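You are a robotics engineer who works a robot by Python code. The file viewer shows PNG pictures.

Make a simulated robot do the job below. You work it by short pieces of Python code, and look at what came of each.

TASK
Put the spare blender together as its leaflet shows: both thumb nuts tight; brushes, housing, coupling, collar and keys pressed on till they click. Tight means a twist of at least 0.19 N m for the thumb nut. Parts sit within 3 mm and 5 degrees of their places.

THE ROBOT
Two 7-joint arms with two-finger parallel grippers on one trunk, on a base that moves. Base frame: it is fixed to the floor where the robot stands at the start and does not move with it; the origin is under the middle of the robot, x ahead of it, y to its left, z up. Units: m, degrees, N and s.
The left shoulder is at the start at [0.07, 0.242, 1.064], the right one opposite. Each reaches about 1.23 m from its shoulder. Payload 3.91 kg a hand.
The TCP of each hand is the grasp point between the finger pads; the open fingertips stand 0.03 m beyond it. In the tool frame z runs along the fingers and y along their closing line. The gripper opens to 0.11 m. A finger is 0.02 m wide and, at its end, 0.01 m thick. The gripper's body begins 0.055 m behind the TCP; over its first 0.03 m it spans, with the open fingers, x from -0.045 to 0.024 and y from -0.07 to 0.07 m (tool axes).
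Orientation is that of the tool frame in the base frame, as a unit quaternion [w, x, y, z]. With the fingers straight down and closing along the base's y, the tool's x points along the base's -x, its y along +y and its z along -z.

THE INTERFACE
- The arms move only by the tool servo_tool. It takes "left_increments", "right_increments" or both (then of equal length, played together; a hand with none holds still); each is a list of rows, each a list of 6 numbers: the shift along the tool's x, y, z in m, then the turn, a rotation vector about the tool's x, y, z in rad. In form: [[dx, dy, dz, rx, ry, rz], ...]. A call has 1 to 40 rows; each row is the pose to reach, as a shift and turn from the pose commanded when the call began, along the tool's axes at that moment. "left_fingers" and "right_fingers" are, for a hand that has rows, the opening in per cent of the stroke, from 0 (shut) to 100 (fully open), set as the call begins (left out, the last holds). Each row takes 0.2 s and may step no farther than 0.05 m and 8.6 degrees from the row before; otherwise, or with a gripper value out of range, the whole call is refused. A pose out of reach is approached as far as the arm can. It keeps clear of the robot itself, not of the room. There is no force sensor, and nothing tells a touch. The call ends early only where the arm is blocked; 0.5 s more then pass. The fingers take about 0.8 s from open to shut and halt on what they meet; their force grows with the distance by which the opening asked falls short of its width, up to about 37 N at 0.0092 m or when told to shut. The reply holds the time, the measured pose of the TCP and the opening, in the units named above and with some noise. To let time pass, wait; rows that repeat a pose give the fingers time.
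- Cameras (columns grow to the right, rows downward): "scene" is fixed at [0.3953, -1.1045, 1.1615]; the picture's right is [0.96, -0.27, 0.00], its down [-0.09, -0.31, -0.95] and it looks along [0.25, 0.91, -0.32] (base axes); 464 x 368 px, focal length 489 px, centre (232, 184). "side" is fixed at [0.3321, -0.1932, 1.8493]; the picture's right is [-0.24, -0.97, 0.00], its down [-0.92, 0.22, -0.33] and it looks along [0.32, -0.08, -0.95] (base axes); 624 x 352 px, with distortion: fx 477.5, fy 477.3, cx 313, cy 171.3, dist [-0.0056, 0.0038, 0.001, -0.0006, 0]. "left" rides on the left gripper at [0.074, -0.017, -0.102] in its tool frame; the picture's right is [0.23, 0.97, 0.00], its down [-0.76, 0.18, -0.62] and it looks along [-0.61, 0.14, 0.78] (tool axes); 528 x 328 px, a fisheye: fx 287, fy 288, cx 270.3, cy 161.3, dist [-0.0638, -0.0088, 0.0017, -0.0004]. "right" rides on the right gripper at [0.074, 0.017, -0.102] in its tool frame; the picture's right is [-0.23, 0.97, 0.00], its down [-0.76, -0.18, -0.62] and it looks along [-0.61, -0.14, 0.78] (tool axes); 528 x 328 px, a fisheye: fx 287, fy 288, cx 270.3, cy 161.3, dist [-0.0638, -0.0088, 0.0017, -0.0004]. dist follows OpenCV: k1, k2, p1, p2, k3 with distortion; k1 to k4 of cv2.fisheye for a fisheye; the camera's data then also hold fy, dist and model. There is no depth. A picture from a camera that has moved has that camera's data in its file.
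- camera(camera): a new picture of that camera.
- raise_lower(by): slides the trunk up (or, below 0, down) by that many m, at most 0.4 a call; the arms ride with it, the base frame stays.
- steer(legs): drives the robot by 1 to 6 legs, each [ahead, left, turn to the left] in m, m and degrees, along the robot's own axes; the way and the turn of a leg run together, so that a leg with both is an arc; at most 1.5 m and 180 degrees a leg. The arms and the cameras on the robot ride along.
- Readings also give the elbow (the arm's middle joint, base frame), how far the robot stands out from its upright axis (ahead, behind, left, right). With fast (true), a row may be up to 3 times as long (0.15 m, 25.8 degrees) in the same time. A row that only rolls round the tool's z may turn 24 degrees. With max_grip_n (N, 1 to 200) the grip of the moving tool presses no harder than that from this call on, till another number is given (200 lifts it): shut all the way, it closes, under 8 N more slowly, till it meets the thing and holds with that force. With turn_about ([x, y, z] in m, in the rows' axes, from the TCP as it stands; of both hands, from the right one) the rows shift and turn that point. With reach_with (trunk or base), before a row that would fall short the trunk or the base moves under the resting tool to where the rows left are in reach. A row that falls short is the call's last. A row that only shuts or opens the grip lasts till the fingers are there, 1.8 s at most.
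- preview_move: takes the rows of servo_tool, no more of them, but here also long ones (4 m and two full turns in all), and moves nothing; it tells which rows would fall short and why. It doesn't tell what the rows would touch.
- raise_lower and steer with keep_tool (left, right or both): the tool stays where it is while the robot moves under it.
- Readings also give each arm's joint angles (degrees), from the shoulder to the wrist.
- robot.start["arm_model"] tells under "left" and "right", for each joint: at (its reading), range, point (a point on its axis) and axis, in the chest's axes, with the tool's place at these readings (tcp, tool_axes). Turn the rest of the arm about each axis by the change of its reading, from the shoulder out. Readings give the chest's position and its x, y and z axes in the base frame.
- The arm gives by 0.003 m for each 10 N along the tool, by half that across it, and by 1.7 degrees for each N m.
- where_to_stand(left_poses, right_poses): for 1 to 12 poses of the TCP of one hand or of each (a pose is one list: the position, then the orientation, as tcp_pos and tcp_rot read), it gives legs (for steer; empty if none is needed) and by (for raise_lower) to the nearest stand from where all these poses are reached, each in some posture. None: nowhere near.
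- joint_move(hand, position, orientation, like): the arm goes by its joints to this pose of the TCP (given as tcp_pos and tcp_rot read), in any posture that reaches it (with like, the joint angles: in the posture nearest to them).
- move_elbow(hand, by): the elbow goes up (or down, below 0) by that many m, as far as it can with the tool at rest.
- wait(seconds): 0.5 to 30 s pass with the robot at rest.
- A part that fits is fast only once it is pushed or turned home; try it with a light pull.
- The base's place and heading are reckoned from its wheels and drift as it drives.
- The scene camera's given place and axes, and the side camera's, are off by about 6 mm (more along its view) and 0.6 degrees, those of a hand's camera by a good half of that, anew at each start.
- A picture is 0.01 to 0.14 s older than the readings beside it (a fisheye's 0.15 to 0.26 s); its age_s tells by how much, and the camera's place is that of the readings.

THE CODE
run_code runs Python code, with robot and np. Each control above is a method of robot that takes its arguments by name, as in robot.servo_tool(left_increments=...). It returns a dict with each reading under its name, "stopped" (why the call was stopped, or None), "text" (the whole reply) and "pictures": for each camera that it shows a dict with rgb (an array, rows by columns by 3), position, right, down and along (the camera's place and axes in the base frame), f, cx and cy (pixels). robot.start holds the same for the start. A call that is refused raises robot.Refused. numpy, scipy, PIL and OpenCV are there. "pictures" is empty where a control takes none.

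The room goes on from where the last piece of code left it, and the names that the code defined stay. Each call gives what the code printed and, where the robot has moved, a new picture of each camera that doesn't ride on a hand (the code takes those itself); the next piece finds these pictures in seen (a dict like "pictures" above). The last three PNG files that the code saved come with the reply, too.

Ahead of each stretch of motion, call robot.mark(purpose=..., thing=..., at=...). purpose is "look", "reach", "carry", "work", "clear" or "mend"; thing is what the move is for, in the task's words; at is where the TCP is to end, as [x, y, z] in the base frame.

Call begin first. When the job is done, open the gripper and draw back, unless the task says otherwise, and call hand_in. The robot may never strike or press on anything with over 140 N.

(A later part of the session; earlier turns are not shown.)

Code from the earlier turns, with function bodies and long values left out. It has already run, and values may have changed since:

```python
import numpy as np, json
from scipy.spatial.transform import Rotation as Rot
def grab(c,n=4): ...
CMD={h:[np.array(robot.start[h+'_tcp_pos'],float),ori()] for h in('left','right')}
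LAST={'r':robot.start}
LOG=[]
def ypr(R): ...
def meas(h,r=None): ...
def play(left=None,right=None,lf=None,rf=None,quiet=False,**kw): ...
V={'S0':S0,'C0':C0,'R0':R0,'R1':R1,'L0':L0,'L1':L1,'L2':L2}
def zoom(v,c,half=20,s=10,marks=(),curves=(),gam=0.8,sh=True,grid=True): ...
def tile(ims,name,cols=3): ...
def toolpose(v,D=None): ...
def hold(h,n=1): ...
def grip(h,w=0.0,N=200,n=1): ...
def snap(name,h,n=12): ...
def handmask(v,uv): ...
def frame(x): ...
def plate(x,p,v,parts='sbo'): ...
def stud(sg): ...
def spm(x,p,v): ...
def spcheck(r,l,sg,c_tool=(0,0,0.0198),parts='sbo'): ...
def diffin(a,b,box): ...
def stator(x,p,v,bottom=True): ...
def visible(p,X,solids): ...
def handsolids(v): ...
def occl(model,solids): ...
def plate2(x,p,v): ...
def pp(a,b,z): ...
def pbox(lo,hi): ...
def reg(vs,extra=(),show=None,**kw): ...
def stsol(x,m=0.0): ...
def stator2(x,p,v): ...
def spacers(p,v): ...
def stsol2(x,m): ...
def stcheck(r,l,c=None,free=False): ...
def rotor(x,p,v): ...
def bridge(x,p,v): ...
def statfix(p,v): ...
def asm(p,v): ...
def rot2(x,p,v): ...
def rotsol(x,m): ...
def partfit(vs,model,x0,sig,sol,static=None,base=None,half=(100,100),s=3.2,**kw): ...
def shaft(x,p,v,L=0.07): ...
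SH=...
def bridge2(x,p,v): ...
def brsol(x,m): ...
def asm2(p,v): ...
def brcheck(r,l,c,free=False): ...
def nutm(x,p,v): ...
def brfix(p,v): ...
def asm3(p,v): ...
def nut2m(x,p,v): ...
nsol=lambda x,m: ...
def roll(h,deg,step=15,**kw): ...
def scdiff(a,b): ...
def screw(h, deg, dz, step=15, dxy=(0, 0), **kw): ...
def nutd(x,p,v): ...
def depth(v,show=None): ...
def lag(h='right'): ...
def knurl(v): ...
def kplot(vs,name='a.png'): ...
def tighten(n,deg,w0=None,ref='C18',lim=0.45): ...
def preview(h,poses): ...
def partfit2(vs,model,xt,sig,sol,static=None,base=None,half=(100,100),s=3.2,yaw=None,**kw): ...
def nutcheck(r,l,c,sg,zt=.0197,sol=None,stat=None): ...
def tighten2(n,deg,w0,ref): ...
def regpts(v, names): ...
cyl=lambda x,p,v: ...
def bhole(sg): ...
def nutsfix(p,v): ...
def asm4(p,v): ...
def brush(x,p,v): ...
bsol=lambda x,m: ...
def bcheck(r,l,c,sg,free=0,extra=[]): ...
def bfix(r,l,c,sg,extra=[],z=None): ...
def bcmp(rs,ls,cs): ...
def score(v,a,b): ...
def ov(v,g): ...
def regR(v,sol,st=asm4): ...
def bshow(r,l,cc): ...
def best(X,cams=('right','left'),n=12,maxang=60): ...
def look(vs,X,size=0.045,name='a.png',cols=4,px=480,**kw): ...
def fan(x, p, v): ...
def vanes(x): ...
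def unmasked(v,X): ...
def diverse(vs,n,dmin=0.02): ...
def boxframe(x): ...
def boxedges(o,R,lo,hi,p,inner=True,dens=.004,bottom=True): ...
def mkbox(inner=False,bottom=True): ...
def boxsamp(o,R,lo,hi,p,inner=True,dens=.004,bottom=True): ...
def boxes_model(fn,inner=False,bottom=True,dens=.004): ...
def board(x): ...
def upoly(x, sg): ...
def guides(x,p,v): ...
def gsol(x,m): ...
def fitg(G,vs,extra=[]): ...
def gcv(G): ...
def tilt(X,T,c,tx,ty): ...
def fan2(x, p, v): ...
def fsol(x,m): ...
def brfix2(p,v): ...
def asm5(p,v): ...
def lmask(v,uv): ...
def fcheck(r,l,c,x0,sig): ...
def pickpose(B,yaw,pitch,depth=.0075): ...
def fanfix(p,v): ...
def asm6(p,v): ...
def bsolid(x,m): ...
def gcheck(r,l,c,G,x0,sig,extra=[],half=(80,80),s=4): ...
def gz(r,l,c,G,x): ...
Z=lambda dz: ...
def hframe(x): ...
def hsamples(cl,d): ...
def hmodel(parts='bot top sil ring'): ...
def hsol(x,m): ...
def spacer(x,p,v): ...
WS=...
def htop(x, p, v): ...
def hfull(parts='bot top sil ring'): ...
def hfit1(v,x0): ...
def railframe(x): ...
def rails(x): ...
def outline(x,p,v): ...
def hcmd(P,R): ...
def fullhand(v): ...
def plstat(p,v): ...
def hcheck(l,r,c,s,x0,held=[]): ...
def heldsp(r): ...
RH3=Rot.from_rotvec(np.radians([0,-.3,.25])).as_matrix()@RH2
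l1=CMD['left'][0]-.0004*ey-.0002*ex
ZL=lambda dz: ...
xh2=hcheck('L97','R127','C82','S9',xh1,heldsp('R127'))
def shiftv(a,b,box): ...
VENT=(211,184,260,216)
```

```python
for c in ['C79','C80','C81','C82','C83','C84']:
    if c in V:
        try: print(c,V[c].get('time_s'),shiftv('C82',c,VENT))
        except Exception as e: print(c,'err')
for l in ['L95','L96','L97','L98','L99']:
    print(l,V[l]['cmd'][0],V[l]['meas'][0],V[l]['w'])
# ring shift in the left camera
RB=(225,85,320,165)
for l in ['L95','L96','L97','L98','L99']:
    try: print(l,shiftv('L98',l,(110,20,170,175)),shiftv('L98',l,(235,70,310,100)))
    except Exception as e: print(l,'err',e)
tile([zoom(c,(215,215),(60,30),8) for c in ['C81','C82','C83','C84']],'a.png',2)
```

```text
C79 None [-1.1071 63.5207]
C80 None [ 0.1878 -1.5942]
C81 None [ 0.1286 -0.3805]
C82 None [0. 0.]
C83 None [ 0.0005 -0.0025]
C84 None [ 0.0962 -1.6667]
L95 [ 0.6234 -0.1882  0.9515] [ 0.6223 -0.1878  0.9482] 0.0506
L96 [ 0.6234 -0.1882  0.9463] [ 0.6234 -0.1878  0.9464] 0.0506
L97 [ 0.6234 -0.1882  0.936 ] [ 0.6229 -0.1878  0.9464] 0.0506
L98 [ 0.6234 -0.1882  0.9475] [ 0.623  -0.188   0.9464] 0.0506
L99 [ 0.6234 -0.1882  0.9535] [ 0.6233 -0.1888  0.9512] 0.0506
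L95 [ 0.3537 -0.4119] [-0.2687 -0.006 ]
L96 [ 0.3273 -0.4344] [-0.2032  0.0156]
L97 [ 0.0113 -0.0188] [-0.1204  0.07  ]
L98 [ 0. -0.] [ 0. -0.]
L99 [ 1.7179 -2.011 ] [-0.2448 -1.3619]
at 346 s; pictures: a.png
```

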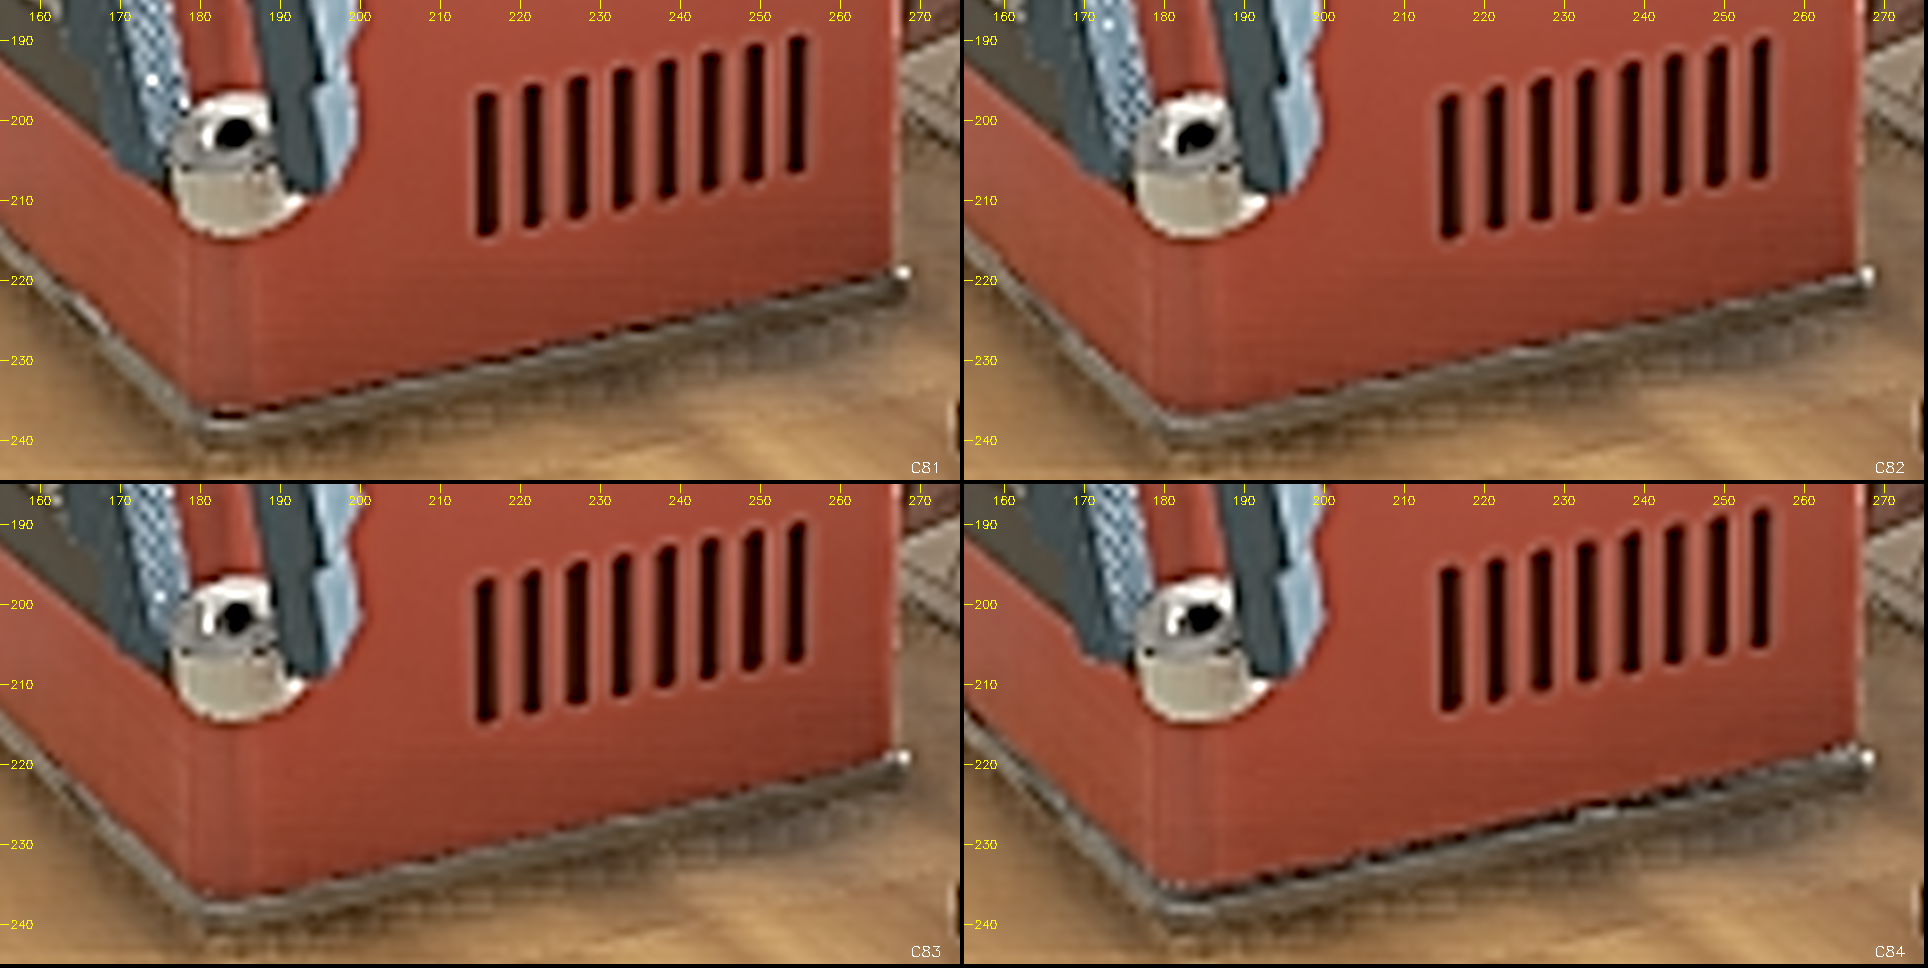

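```python
robot.mark(purpose='mend',thing='housing',at=ZL(-.010)[0].tolist())
play(left=hold('left',1)+[ZL(-.032),ZL(-.023),ZL(-.014),ZL(-.010),ZL(-.010)],lf=0.0,max_grip_n=200)
snap('C85','scene'); snap('L100','left'); snap('R129','right'); snap('S10','side')
x0=xh2.copy(); t,R=toolpose('L100'); x0[:3]=t+R@[0,0,.0362]
x0=hfit1('L100',x0)
xh3=hcheck('L100','R129','C85','S10',x0)
```

```text
left t=347.1 pos [ 0.6229 -0.1882  0.9765] err mm [-0.5  0.  -3. ] ypr [-76.93  -0.21   0.27] rerr [ 0.27  0.09 -0.13] w 0.0508 q [100.7, 11.8, -89.6, 104.2, 100.1, -90.0, 15.6] 
L100 cam-tcp [ 0.623  -0.1881  0.9773] [-76.82  -0.09   0.35] read [ 0.6229 -0.1882  0.9765] [-76.93  -0.21   0.27]
R129 cam-tcp [ 0.5191 -0.3785  0.9133] [58.01 20.12  0.09] read [ 0.5185 -0.3786  0.9143] [58.05 20.11  0.17]
fit [0.62384, -0.18848, 0.94064, 0.22973, -0.00274, -0.00452, 0.11488, 0.0749, 0.07989, 0.11994, 0.01287, 0.02575, 0.01798, 0.01104, 0.0072, 0.00765, -0.08382, 0.05607, 0.02616, -0.00382, -0.04754, 0.0038, 0.00716, 0.00701] sd [0.08, 0.09, 0.1, 1.31, 2.03, 2.46] [('L100', 151, 0.16)]
ring base in tool [-0.0006  0.0005  0.0366] yaw rel 89.98518736344873 tilt [-0.157  -0.2593]
fit [0.62327, -0.18874, 0.94025, 0.22806, 0.00167, -0.00555, 0.11488, 0.0749, 0.07989, 0.11994, 0.01287, 0.02575, 0.01798, 0.01104, 0.0072, 0.00765, -0.08382, 0.05607, 0.02616, -0.00382, -0.04754, 0.0038, 0.00716, 0.00701] sd [0.19, 0.23, 0.18, 1.78, 1.83, 2.17] [('L100', 150, 0.17), ('R129', 61, 0.14), ('C85', 178, 0.28), ('S10', 60, 0.17)]
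   L100 tcp [ 0.6224 -0.1884  0.9769] [-76.88  -0.16   0.23] sd [0.21 0.25 0.2 ] -cam [-0.6 -0.3 -0.4] -read [-0.5 -0.2  0.4] -cmd [-1.  -0.1 -2.6]
   R129 tcp [ 0.5191 -0.3788  0.9138] [57.99 20.13  0.16] sd [0.39 0.59 0.56] -cam [-0.  -0.3  0.6] -read [ 0.6 -0.2 -0.5] -cmd [ 1.1 -0.8 -1.2]
bottom centre X' -0.05 Y' 0.92 gap 29.18 | top X' 0.29 Y' 0.39 z 0.9402 | yaw 13.07 tilt [ 0.1  -0.32]
in tool [-0.0007  0.0006  0.0367]
at 347 s; pictures: scene, side, b.png
```

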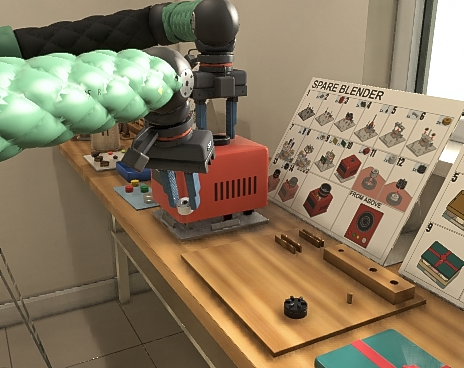

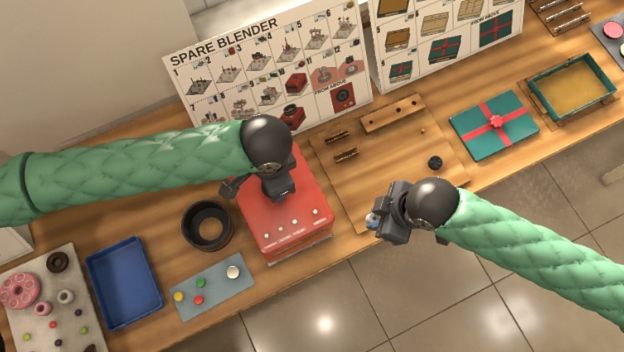

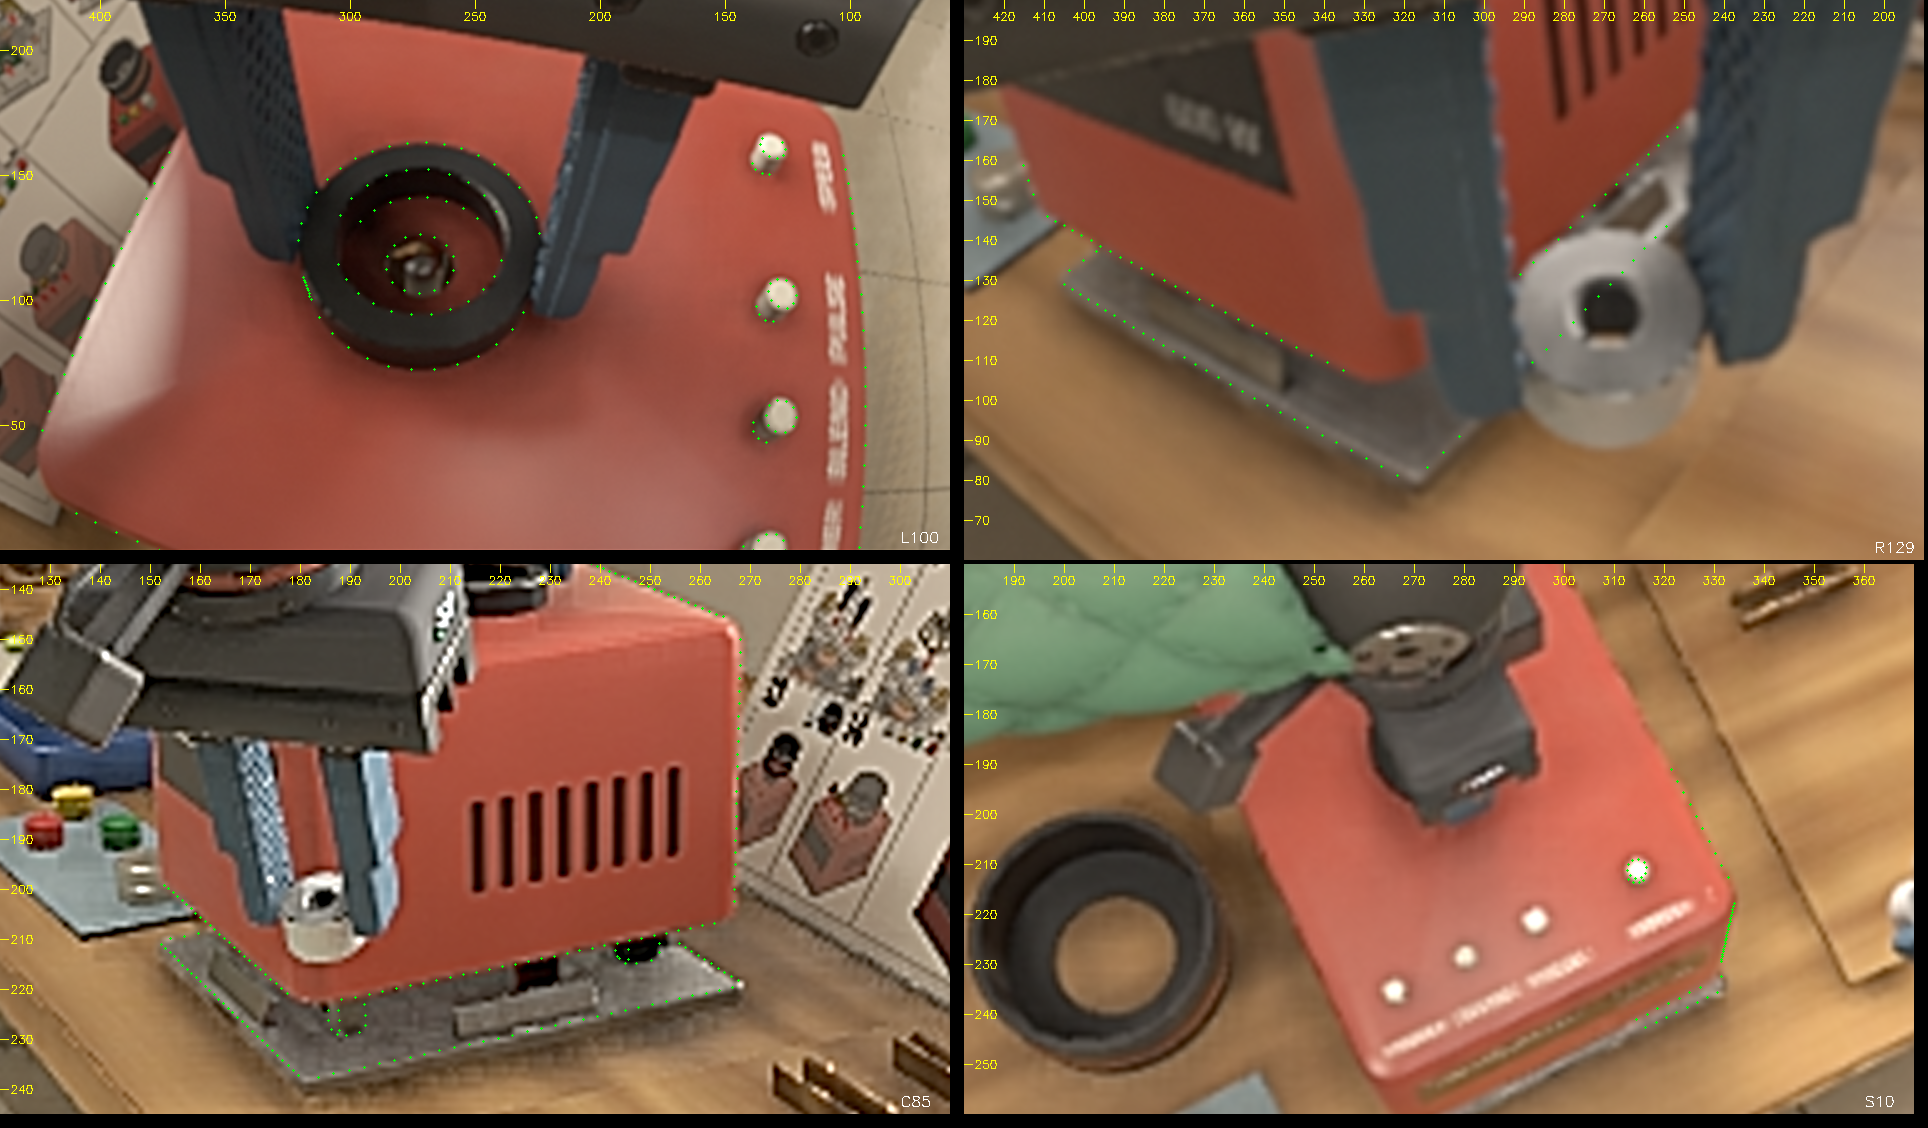

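```python
RH4=Rot.from_rotvec([-.0050,-.0005,0]).as_matrix()@RH3
ZL=lambda z:(np.array([.6236,-.1883,z]),RH4)
robot.mark(purpose='carry',thing='housing',at=ZL(.9525)[0].tolist())
play(left=[ZL(z) for z in(.977,.972,.966,.960,.956,.9535,.9525,.9525)])
snap('C86','scene'); snap('L101','left')
print(shiftv('C82','C86',VENT))
e=meas('left')[0][2]-.9525
if e<0:
    play(left=hold('left',4),lf=0.0,max_grip_n=5)
    snap('C87','scene'); snap('L102','left')
    print(shiftv('C82','C87',VENT),shiftv('L101','L102',(235,70,310,100)))
```

```text
left t=348.8 pos [ 0.6233 -0.1886  0.9501] err mm [-0.3 -0.3 -2.4] ypr [-76.93   0.02   0.16] rerr [ 0.3   0.17 -0.13] w 0.0508 q [99.6, 11.8, -91.1, 104.6, 98.7, -88.3, 15.7] 
L101 cam-tcp [ 0.6231 -0.1903  0.9502] [-76.93   0.04   0.13] read [ 0.6233 -0.1886  0.9501] [-76.93   0.02   0.16]
[ 0.1238 -1.1663]
left t=349.7 pos [ 0.6238 -0.1882  0.9504] err mm [ 0.2  0.1 -2.1] ypr [-76.93   0.39  -0.13] rerr [-0.13  0.36 -0.13] w 0.0505 q [99.5, 12.0, -91.0, 104.7, 98.8, -88.0, 15.6] 
L102 cam-tcp [ 0.6226 -0.1892  0.9503] [-76.89   0.39  -0.08] read [ 0.6238 -0.1882  0.9504] [-76.93   0.39  -0.13]
[ 0.2995 -0.87  ] [ 0.3141 -0.4516]
at 350 s; pictures: scene, side
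```

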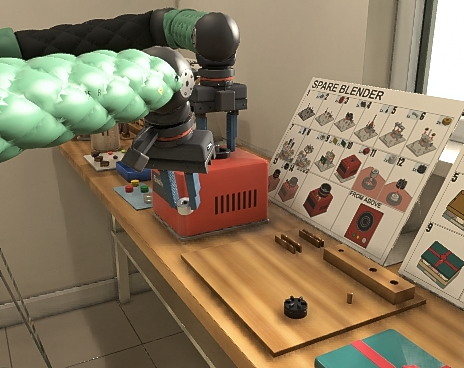

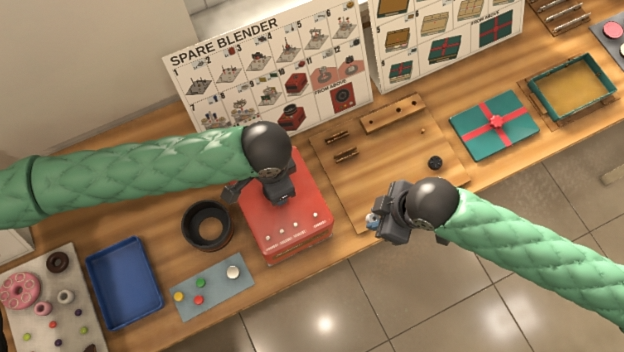

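```python
snap('R130','right'); snap('S11','side')
x0=xh2.copy(); x0[2]+=.0015
xh4=hcheck('L102','R130','C87','S11',x0)
for v in('L98','L101','L102'):
    hfit1(v,xh4 if v!='L98' else xh2)
tile([zoom(c,(210,222),(62,22),7.5) for c in ['C82','C86','C87']]+[zoom('R130',(360,110),(62,22),7.5)],'a.png',2)
```

```text
R130 cam-tcp [ 0.5191 -0.3786  0.9132] [58.   20.12  0.1 ] read [ 0.5185 -0.3787  0.9142] [58.05 20.11  0.17]
fit [0.62295, -0.18935, 0.91262, 0.2318, -0.00148, -0.00383, 0.11488, 0.0749, 0.07989, 0.11994, 0.01287, 0.02575, 0.01798, 0.01104, 0.0072, 0.00765, -0.08382, 0.05607, 0.02616, -0.00382, -0.04754, 0.0038, 0.00716, 0.00701] sd [0.2, 0.23, 0.2, 1.8, 1.95, 2.26] [('L102', 150, 0.15), ('R130', 59, 0.17), ('C87', 148, 0.34), ('S11', 61, 0.18)]
   L102 tcp [ 0.6223 -0.1887  0.95  ] [-76.87   0.35  -0.  ] sd [0.22 0.24 0.23] -cam [-0.2  0.5 -0.3] -read [-1.5 -0.5 -0.4] -cmd [-1.3 -0.4 -2.5]
   R130 tcp [ 0.5174 -0.379   0.9125] [58.04 20.06  0.15] sd [0.41 0.65 0.58] -cam [-1.7 -0.4 -0.7] -read [-1.1 -0.3 -1.7] -cmd [-0.6 -1.  -2.5]
bottom centre X' -0.18 Y' 0.03 gap 1.50 | top X' -0.16 Y' -0.14 z 0.9126 | yaw 13.28 tilt [-0.08 -0.22]
in tool [-0.0006  0.0005  0.0374]
fit [0.62345, -0.18959, 0.91263, 0.22834, 0.00393, 0.00027, 0.11488, 0.0749, 0.07989, 0.11994, 0.01287, 0.02575, 0.01798, 0.01104, 0.0072, 0.00765, -0.08382, 0.05607, 0.02616, -0.00382, -0.04754, 0.0038, 0.00716, 0.00701] sd [0.08, 0.09, 0.11, 1.41, 2.09, 2.63] [('L98', 156, 0.16)]
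ring base in tool [-0.0007  0.0005  0.0344] yaw rel 89.89584960511581 tilt [0.2253 0.0156]
fit [0.62382, -0.19088, 0.91345, 0.22908, 0.00014, 0.00021, 0.11488, 0.0749, 0.07989, 0.11994, 0.01287, 0.02575, 0.01798, 0.01104, 0.0072, 0.00765, -0.08382, 0.05607, 0.02616, -0.00382, -0.04754, 0.0038, 0.00716, 0.00701] sd [0.08, 0.09, 0.11, 1.39, 2.13, 2.48] [('L101', 155, 0.15)]
ring base in tool [-0.0006  0.0005  0.0367] yaw rel 90.05112053129155 tilt [0.0083 0.0123]
fit [0.62323, -0.18997, 0.91282, 0.23016, 0.00203, -0.00238, 0.11488, 0.0749, 0.07989, 0.11994, 0.01287, 0.02575, 0.01798, 0.01104, 0.0072, 0.00765, -0.08382, 0.05607, 0.02616, -0.00382, -0.04754, 0.0038, 0.00716, 0.00701] sd [0.08, 0.09, 0.11, 1.33, 2.09, 2.39] [('L102', 157, 0.13)]
ring base in tool [-0.0006  0.0005  0.0375] yaw rel 90.07715466654719 tilt [ 0.1161 -0.1366]
at 350 s; pictures: b.png, a.png
```

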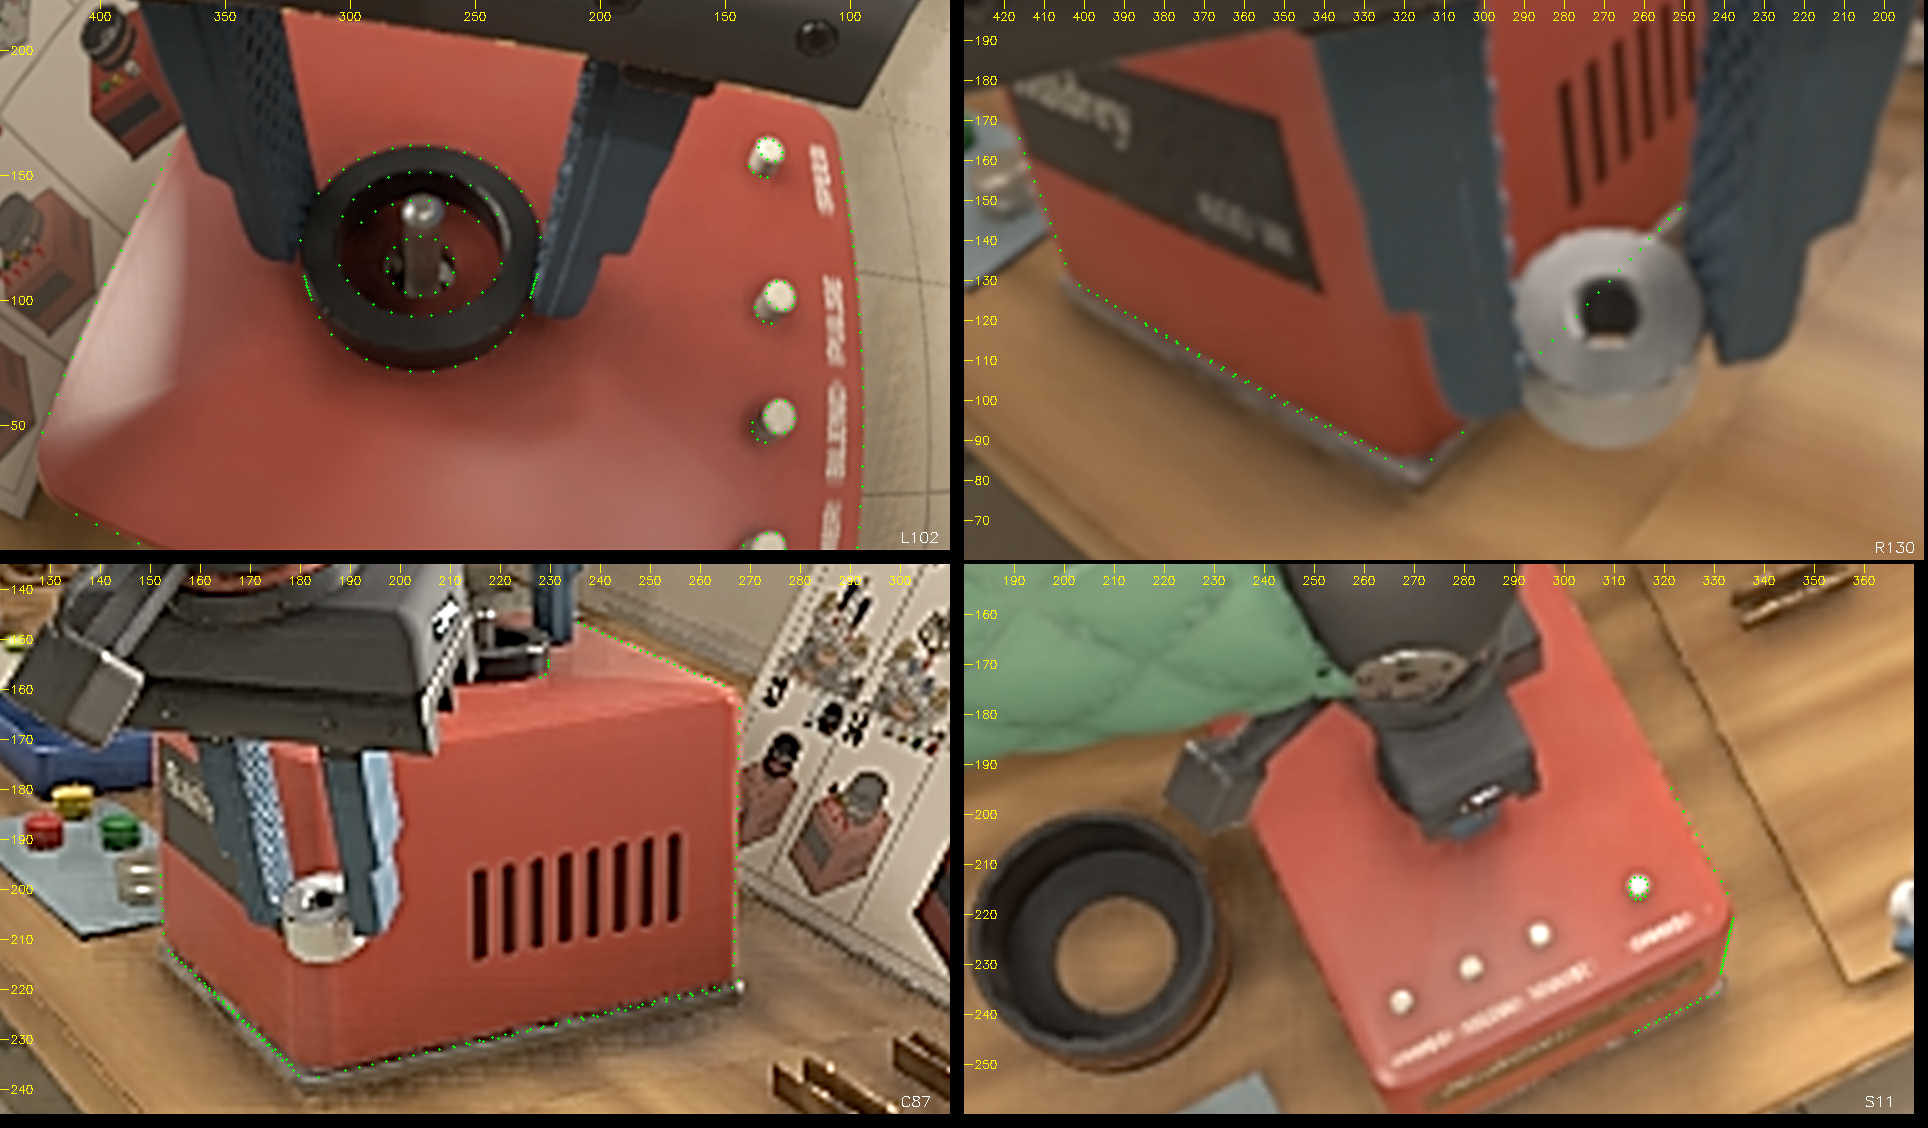

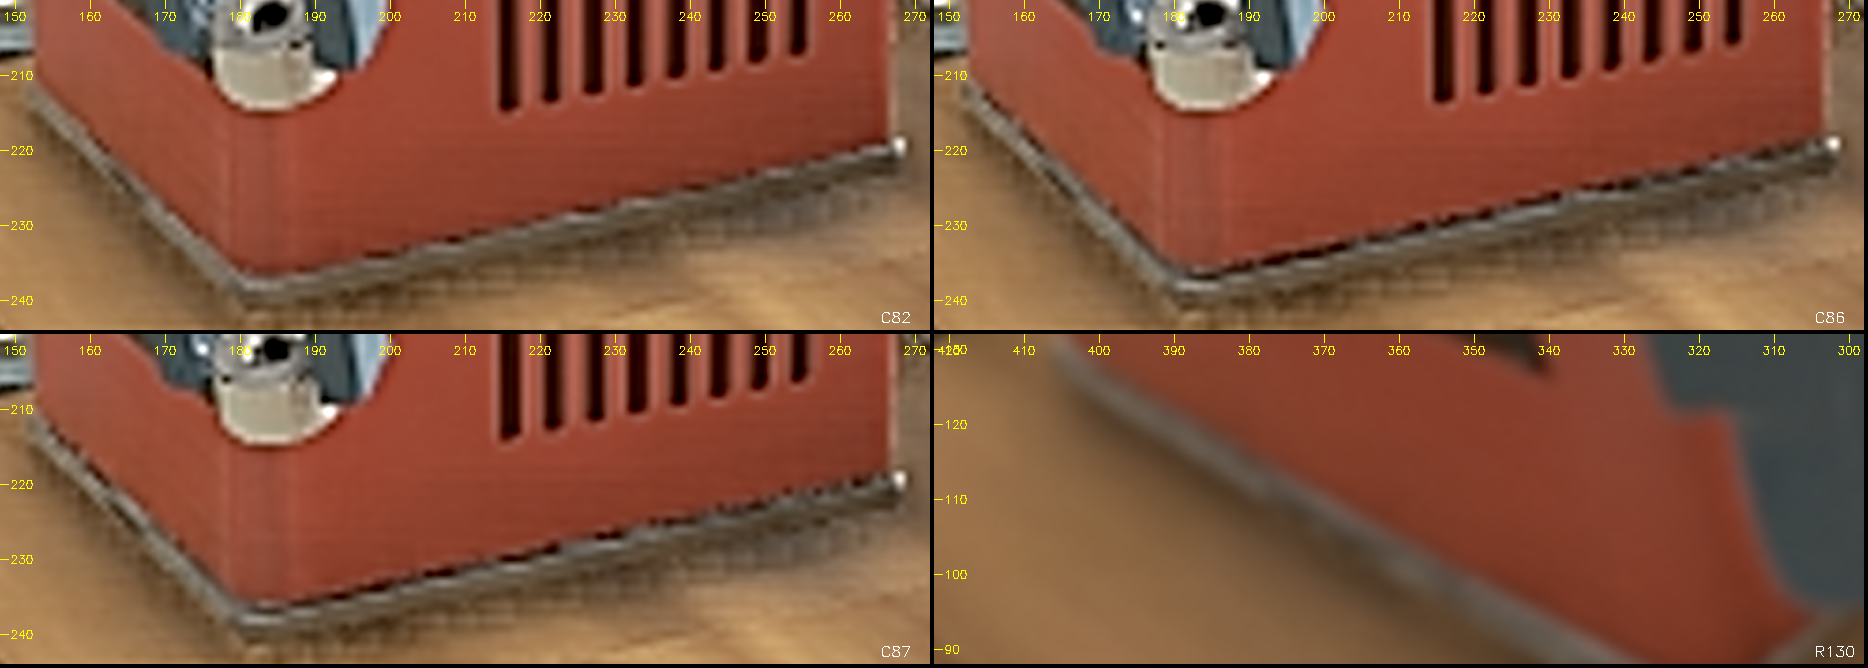

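```python
robot.mark(purpose='work',thing='housing',at=ZL(.944)[0].tolist())
play(left=[ZL(z) for z in(.949,.945,.941,.936,.931,.927,.927)],lf=0.0,max_grip_n=6)
snap('C88','scene'); snap('L103','left')
print(shiftv('C82','C88',VENT)); hfit1('L103',xh2);
tile([zoom(c,(210,222),(62,22),7.5) for c in ['C82','C88']],'a.png',2)
```

```text
left t=351.2 pos [ 0.6237 -0.1883  0.9425] err mm [ 0.1  0.  15.5] ypr [-76.93   0.16  -0.02] rerr [ 0.13  0.31 -0.13] w 0.0505 q [98.7, 11.8, -91.3, 104.4, 97.9, -87.9, 15.5] 
L103 cam-tcp [ 0.623  -0.1888  0.9418] [-76.82   0.15   0.  ] read [ 0.6237 -0.1883  0.9425] [-76.93   0.16  -0.02]
[ 0.1056 -0.0115]
fit [0.62354, -0.18877, 0.91124, 0.23221, 0.00528, -0.0023, 0.11488, 0.0749, 0.07989, 0.11994, 0.01287, 0.02575, 0.01798, 0.01104, 0.0072, 0.00765, -0.08382, 0.05607, 0.02616, -0.00382, -0.04754, 0.0038, 0.00716, 0.00701] sd [0.08, 0.09, 0.11, 1.44, 2.03, 2.61] [('L103', 145, 0.14)]
ring base in tool [0.     0.0006 0.0306] yaw rel 90.12934419275173 tilt [ 0.3023 -0.1316]
at 351 s; pictures: scene, side, a.png
```

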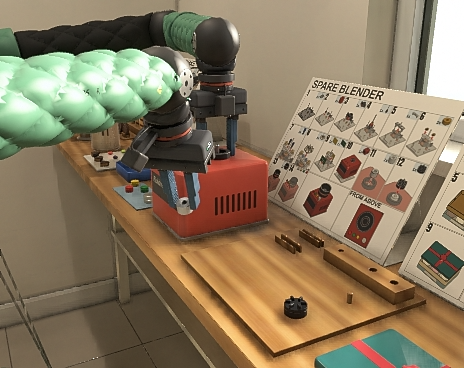

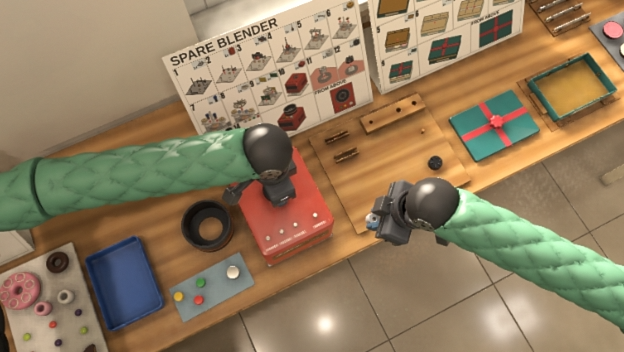

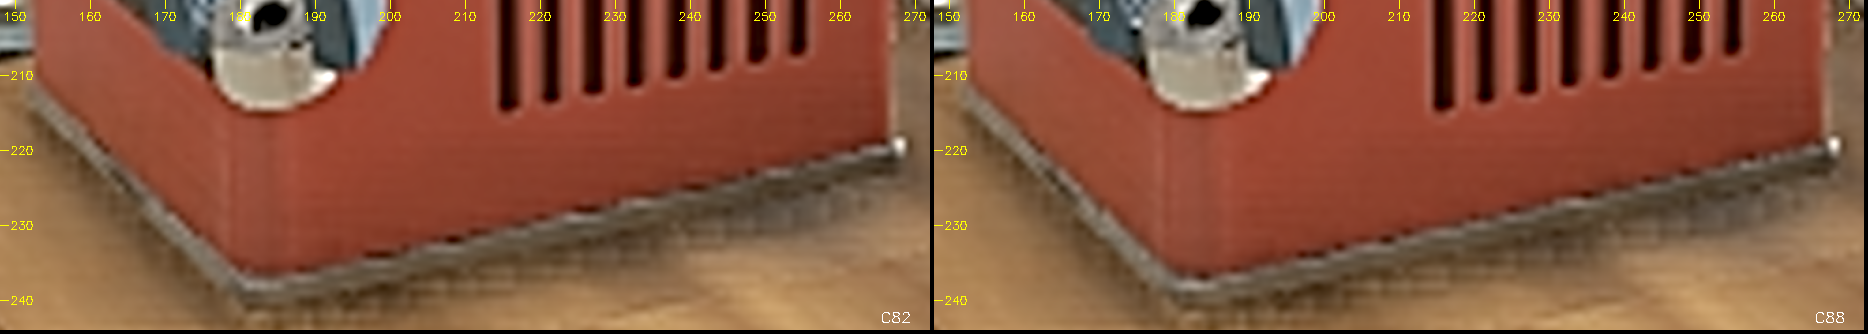

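```python
robot.mark(purpose='work',thing='housing',at=ZL(.950)[0].tolist())
play(left=[ZL(z) for z in(.933,.940,.9435,.945,.9465,.948,.9495,.951,.951)])
snap('C89','scene'); snap('L104','left')
print(shiftv('C88','C89',VENT)); hfit1('L104',xh2);
tile([zoom(c,(210,222),(62,22),7.5) for c in ['C88','C89']],'a.png',2)
```

```text
left t=353.1 pos [ 0.6226 -0.189   0.9498] err mm [-1.  -0.7 -1.2] ypr [-76.77   0.22   0.46] rerr [ 0.18 -0.17  0.04] w 0.0505 q [99.9, 11.9, -91.2, 104.8, 98.7, -88.1, 15.8] 
L104 cam-tcp [ 0.6234 -0.1877  0.9497] [-76.88   0.1    0.37] read [ 0.6226 -0.189   0.9498] [-76.77   0.22   0.46]
[ 0.0597 -2.5116]
fit [0.62428, -0.1879, 0.91762, 0.23084, -0.00179, -0.00217, 0.11488, 0.0749, 0.07989, 0.11994, 0.01287, 0.02575, 0.01798, 0.01104, 0.0072, 0.00765, -0.08382, 0.05607, 0.02616, -0.00382, -0.04754, 0.0038, 0.00716, 0.00701] sd [0.08, 0.09, 0.11, 1.4, 2.09, 2.54] [('L104', 151, 0.14)]
ring base in tool [-0.0003  0.0006  0.0321] yaw rel 90.10439302372446 tilt [-0.1025 -0.1246]
at 353 s; pictures: scene, side, a.png
```

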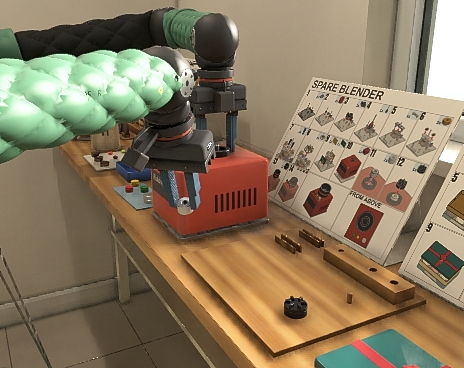

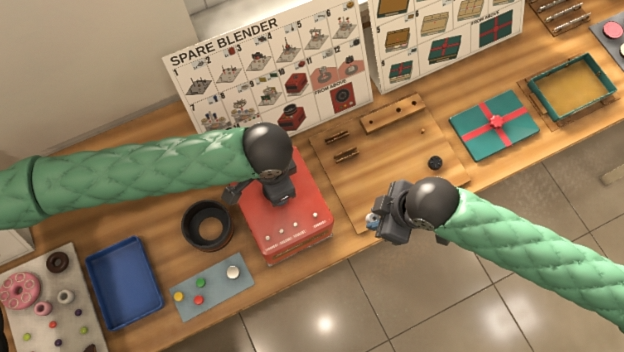

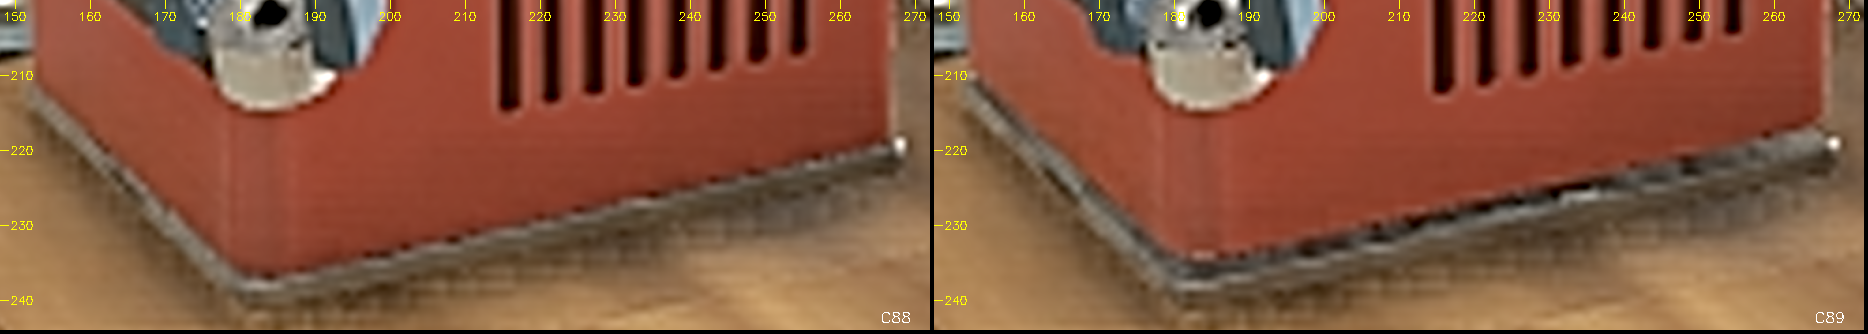

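```python
robot.mark(purpose='mend',thing='housing',at=ZL(.987)[0].tolist())
play(left=hold('left',1)+[ZL(z) for z in(.956,.967,.979,.9855,.987,.987)],lf=0.0,max_grip_n=200)
snap('C90','scene'); snap('L105','left'); snap('R131','right'); snap('S12','side')
x0=xh2.copy(); t,R=toolpose('L105'); x0[:3]=t+R@[0,0,.0321]
x0=hfit1('L105',x0)
xh3=hcheck('L105','R131','C90','S12',x0)
```

```text
left t=354.6 pos [ 0.6232 -0.1881  0.9853] err mm [-0.4  0.2 -1.7] ypr [-76.77   0.15   0.55] rerr [ 0.27 -0.24  0.04] w 0.0505 q [101.5, 11.9, -89.1, 104.0, 100.8, -90.2, 15.4] 
L105 cam-tcp [ 0.6228 -0.1891  0.9845] [-76.94   0.11   0.53] read [ 0.6232 -0.1881  0.9853] [-76.77   0.15   0.55]
R131 cam-tcp [ 0.5192 -0.3786  0.9131] [58.   20.12  0.1 ] read [ 0.5188 -0.3781  0.9136] [58.05 19.96  0.12]
fit [0.62379, -0.18924, 0.95186, 0.22956, -0.00455, -0.00413, 0.11488, 0.0749, 0.07989, 0.11994, 0.01287, 0.02575, 0.01798, 0.01104, 0.0072, 0.00765, -0.08382, 0.05607, 0.02616, -0.00382, -0.04754, 0.0038, 0.00716, 0.00701] sd [0.08, 0.08, 0.1, 1.29, 1.9, 2.38] [('L105', 150, 0.16)]
ring base in tool [-0.0003  0.0006  0.0327] yaw rel 90.08864954340206 tilt [-0.2607 -0.2365]
fit [0.62362, -0.18877, 0.95217, 0.2295, -0.00087, -0.00584, 0.11488, 0.0749, 0.07989, 0.11994, 0.01287, 0.02575, 0.01798, 0.01104, 0.0072, 0.00765, -0.08382, 0.05607, 0.02616, -0.00382, -0.04754, 0.0038, 0.00716, 0.00701] sd [0.2, 0.23, 0.17, 1.8, 1.82, 2.14] [('L105', 149, 0.16), ('R131', 76, 0.17), ('C90', 202, 0.31), ('S12', 61, 0.18)]
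   L105 tcp [ 0.6226 -0.1886  0.9849] [-76.88   0.1    0.47] sd [0.21 0.25 0.2 ] -cam [-0.2  0.5  0.4] -read [-0.6 -0.5 -0.4] -cmd [-1.  -0.3 -2.1]
   R131 tcp [ 0.5189 -0.378   0.9138] [57.96 20.06  0.18] sd [0.38 0.57 0.54] -cam [-0.3  0.6  0.6] -read [0.1 0.1 0.2] -cmd [ 0.9 -0.  -1.2]
bottom centre X' 0.59 Y' 0.75 gap 41.06 | top X' 0.62 Y' 0.27 z 0.9522 | yaw 13.15 tilt [-0.05 -0.33]
in tool [-0.0003  0.0007  0.0327]
at 355 s; pictures: scene, side, b.png
```

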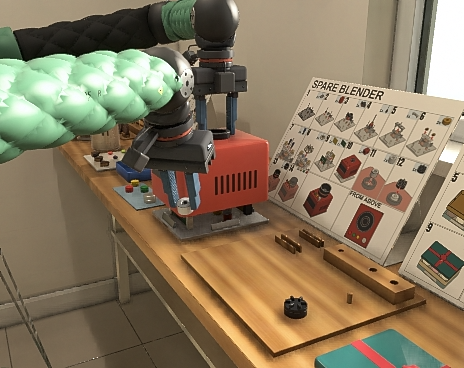

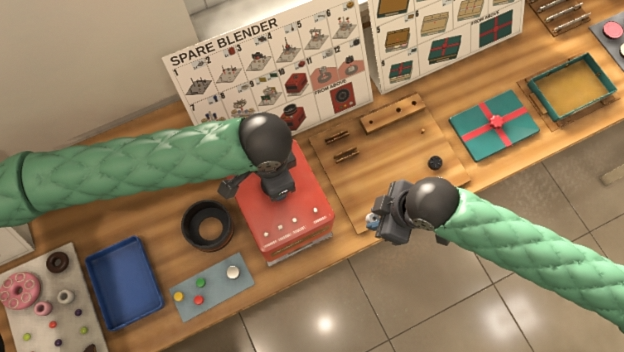

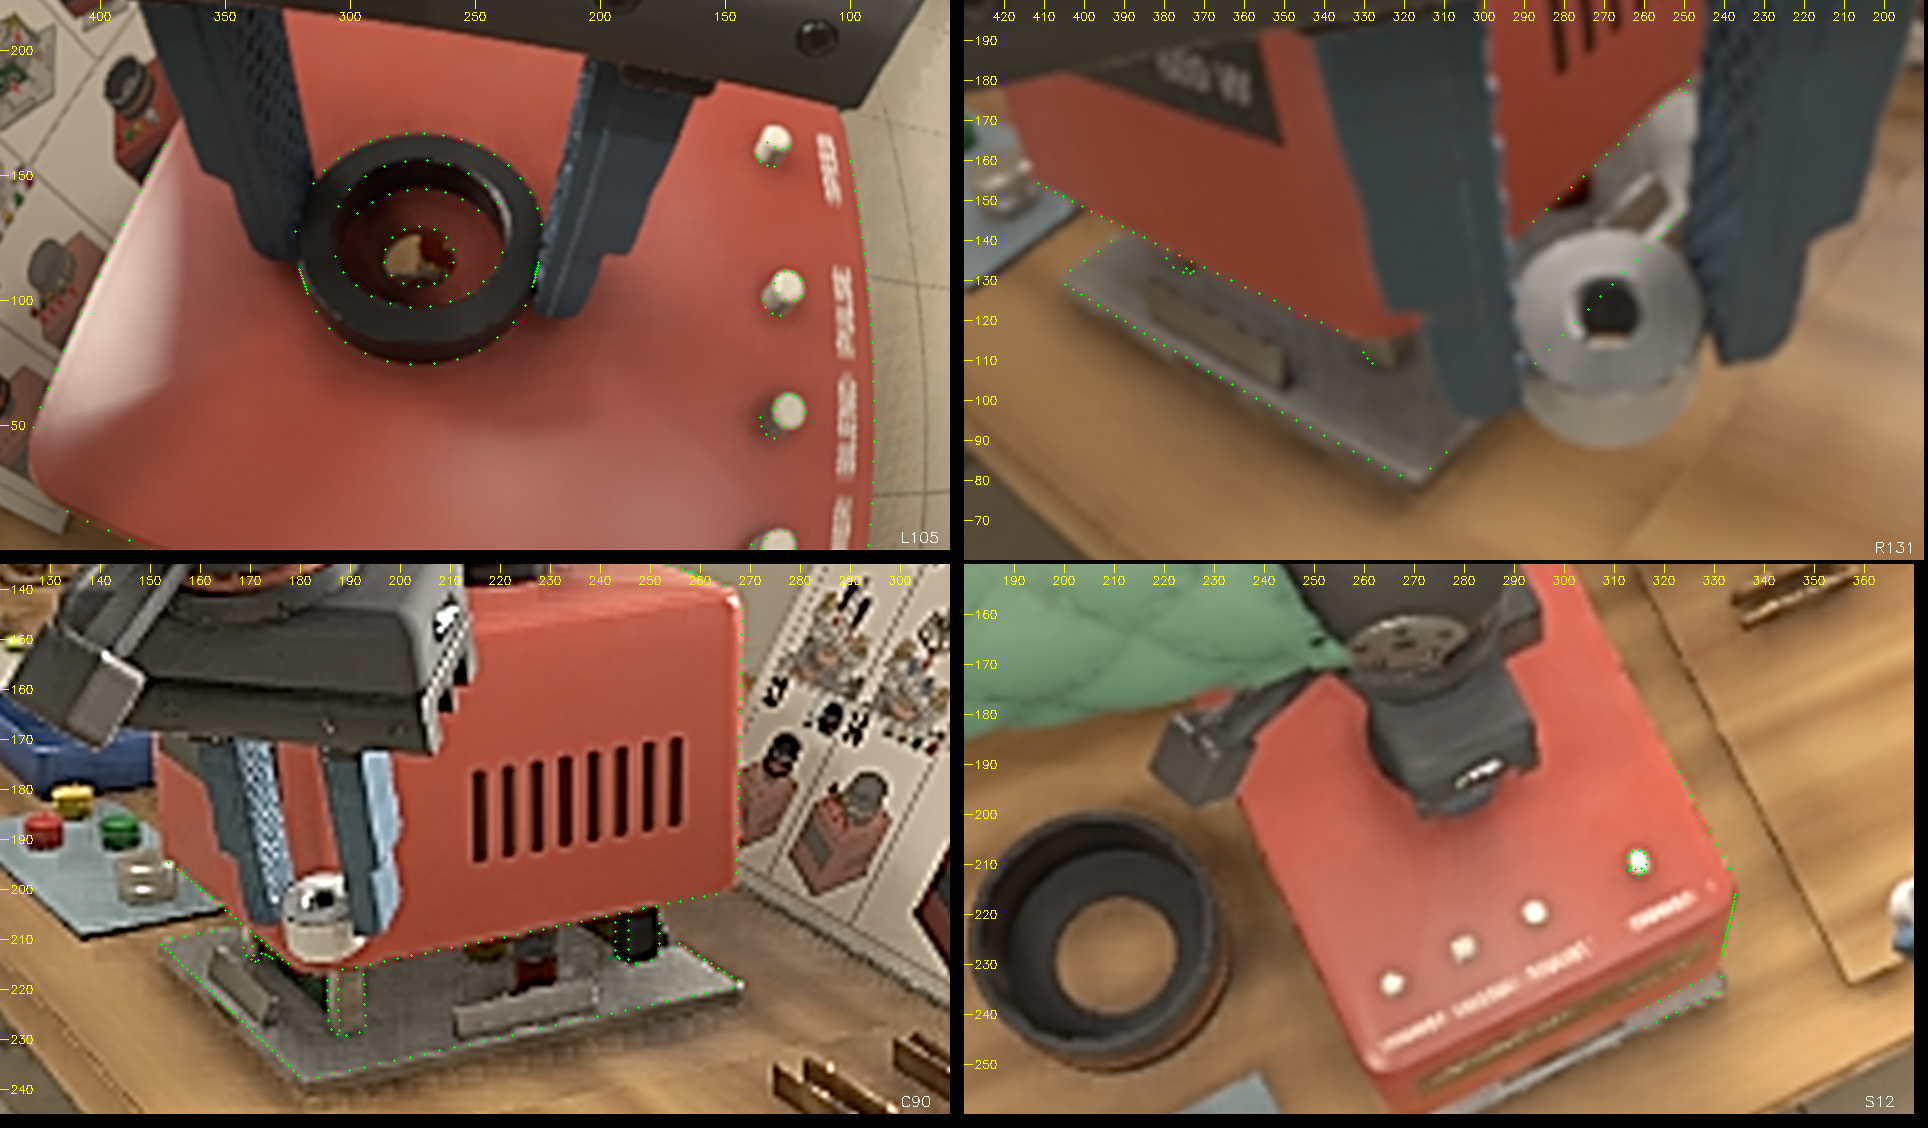

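```python
RH5=Rot.from_rotvec([-.0030,0,0]).as_matrix()@RH4
ZL=lambda z:(np.array([.6234,-.1884,z]),RH5)
robot.mark(purpose='carry',thing='housing',at=ZL(.9485)[0].tolist())
play(left=[ZL(z) for z in(.983,.975,.966,.959,.954,.951,.9495,.949)])
def rd(h,n=8):
    return np.mean([robot.camera(camera='side')[h+'_tcp_pos'] for i in range(n)],0)
TIP=(258,120,286,146)
def probe(k):
    snap('Cp%d'%k,'scene'); V['Lp%d'%k]=grab('left',8)
    r=robot.camera(camera='left')
    print(k,'cmd %.4f'%CMD['left'][0][2],'err',((meas('left')[0]-CMD['left'][0])*1e3).round(1),'vent',shiftv('C88','Cp%d'%k,VENT).round(3),'label',shiftv('C88','Cp%d'%k,(152,174,167,204)).round(3),[kk for kk in r if 'tcp' in kk][:1])
probe(0)
```

```text
left t=356.6 pos [ 0.6241 -0.1888  0.9471] err mm [ 0.7 -0.4 -1.9] ypr [-76.93   0.36   0.29] rerr [ 0.17 -0.03 -0.13] w 0.0505 q [99.0, 11.9, -91.1, 104.8, 97.9, -88.1, 15.8] 
0 cmd 0.9490 err [ 0.7 -0.4 -1.9] vent [ 0.093 -1.268] label [ 0.898 -0.426] []
at 357 s; pictures: scene, side
```

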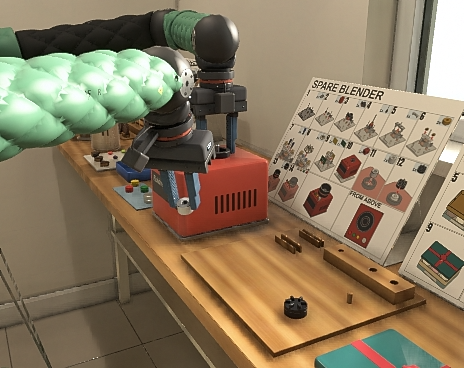

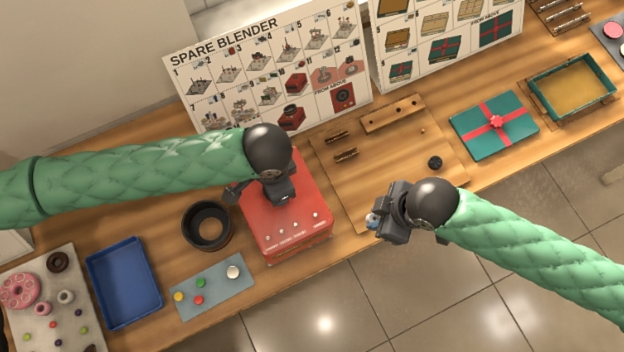

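```python
TIP=(262,124,284,146)
def probe(k):
    snap('Cp%d'%k,'scene'); V['Lp%d'%k]=grab('left',8)
    print(k,'cmd %.4f'%CMD['left'][0][2],'err',((meas('left')[0]-CMD['left'][0])*1e3).round(1),'rpy',ypr(meas('left')[1]).round(2),'vent',shiftv('C88','Cp%d'%k,VENT).round(3),'tip',shiftv('Lp0','Lp%d'%k,TIP).round(2),'ring',shiftv('Lp0','Lp%d'%k,(235,70,310,100)).round(2))
robot.mark(purpose='work',thing='housing',at=ZL(.944)[0].tolist())
for k,z in enumerate([.9475,.946,.9445,.943,.941,.938,.932],1):
    play(left=[ZL(z)],quiet=True); probe(k)
tile([zoom('Lp%d'%k,(272,125),(55,45),5) for k in (0,3,7)],'a.png',3)
```

```text
1 cmd 0.9475 err [ 0.3  0.6 -1. ] rpy [-76.93   0.29   0.37] vent [ 0.141 -0.545] tip [-0.25  1.56] ring [0.04 0.02]
2 cmd 0.9460 err [0.6 0.7 0.1] rpy [-76.93   0.27   0.21] vent [ 0.154 -0.452] tip [-0.99  2.36] ring [ 0.06 -0.02]
3 cmd 0.9445 err [-0.2 -0.3  1.4] rpy [-76.93   0.25   0.05] vent [ 0.134 -0.382] tip [-0.62  2.04] ring [0.03 0.11]
4 cmd 0.9430 err [-0.4  0.2  0.3] rpy [-76.93   0.25   0.05] vent [-0.053  0.017] tip [-0.91  2.87] ring [0.06 0.01]
5 cmd 0.9410 err [-0.4  0.2  2.3] rpy [-76.93   0.25   0.05] vent [-0.059  0.004] tip [-0.89  4.07] ring [0.14 0.09]
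6 cmd 0.9380 err [-0.4  0.2  5.3] rpy [-76.93   0.18   0.14] vent [-0.059  0.013] tip [-0.89  4.12] ring [0.11 0.08]
7 cmd 0.9320 err [-0.5  0.3 11.1] rpy [-77.09   0.68   0.25] vent [-0.053  0.023] tip [-0.9   4.15] ring [0.06 0.06]
at 360 s; pictures: scene, side, a.png
```

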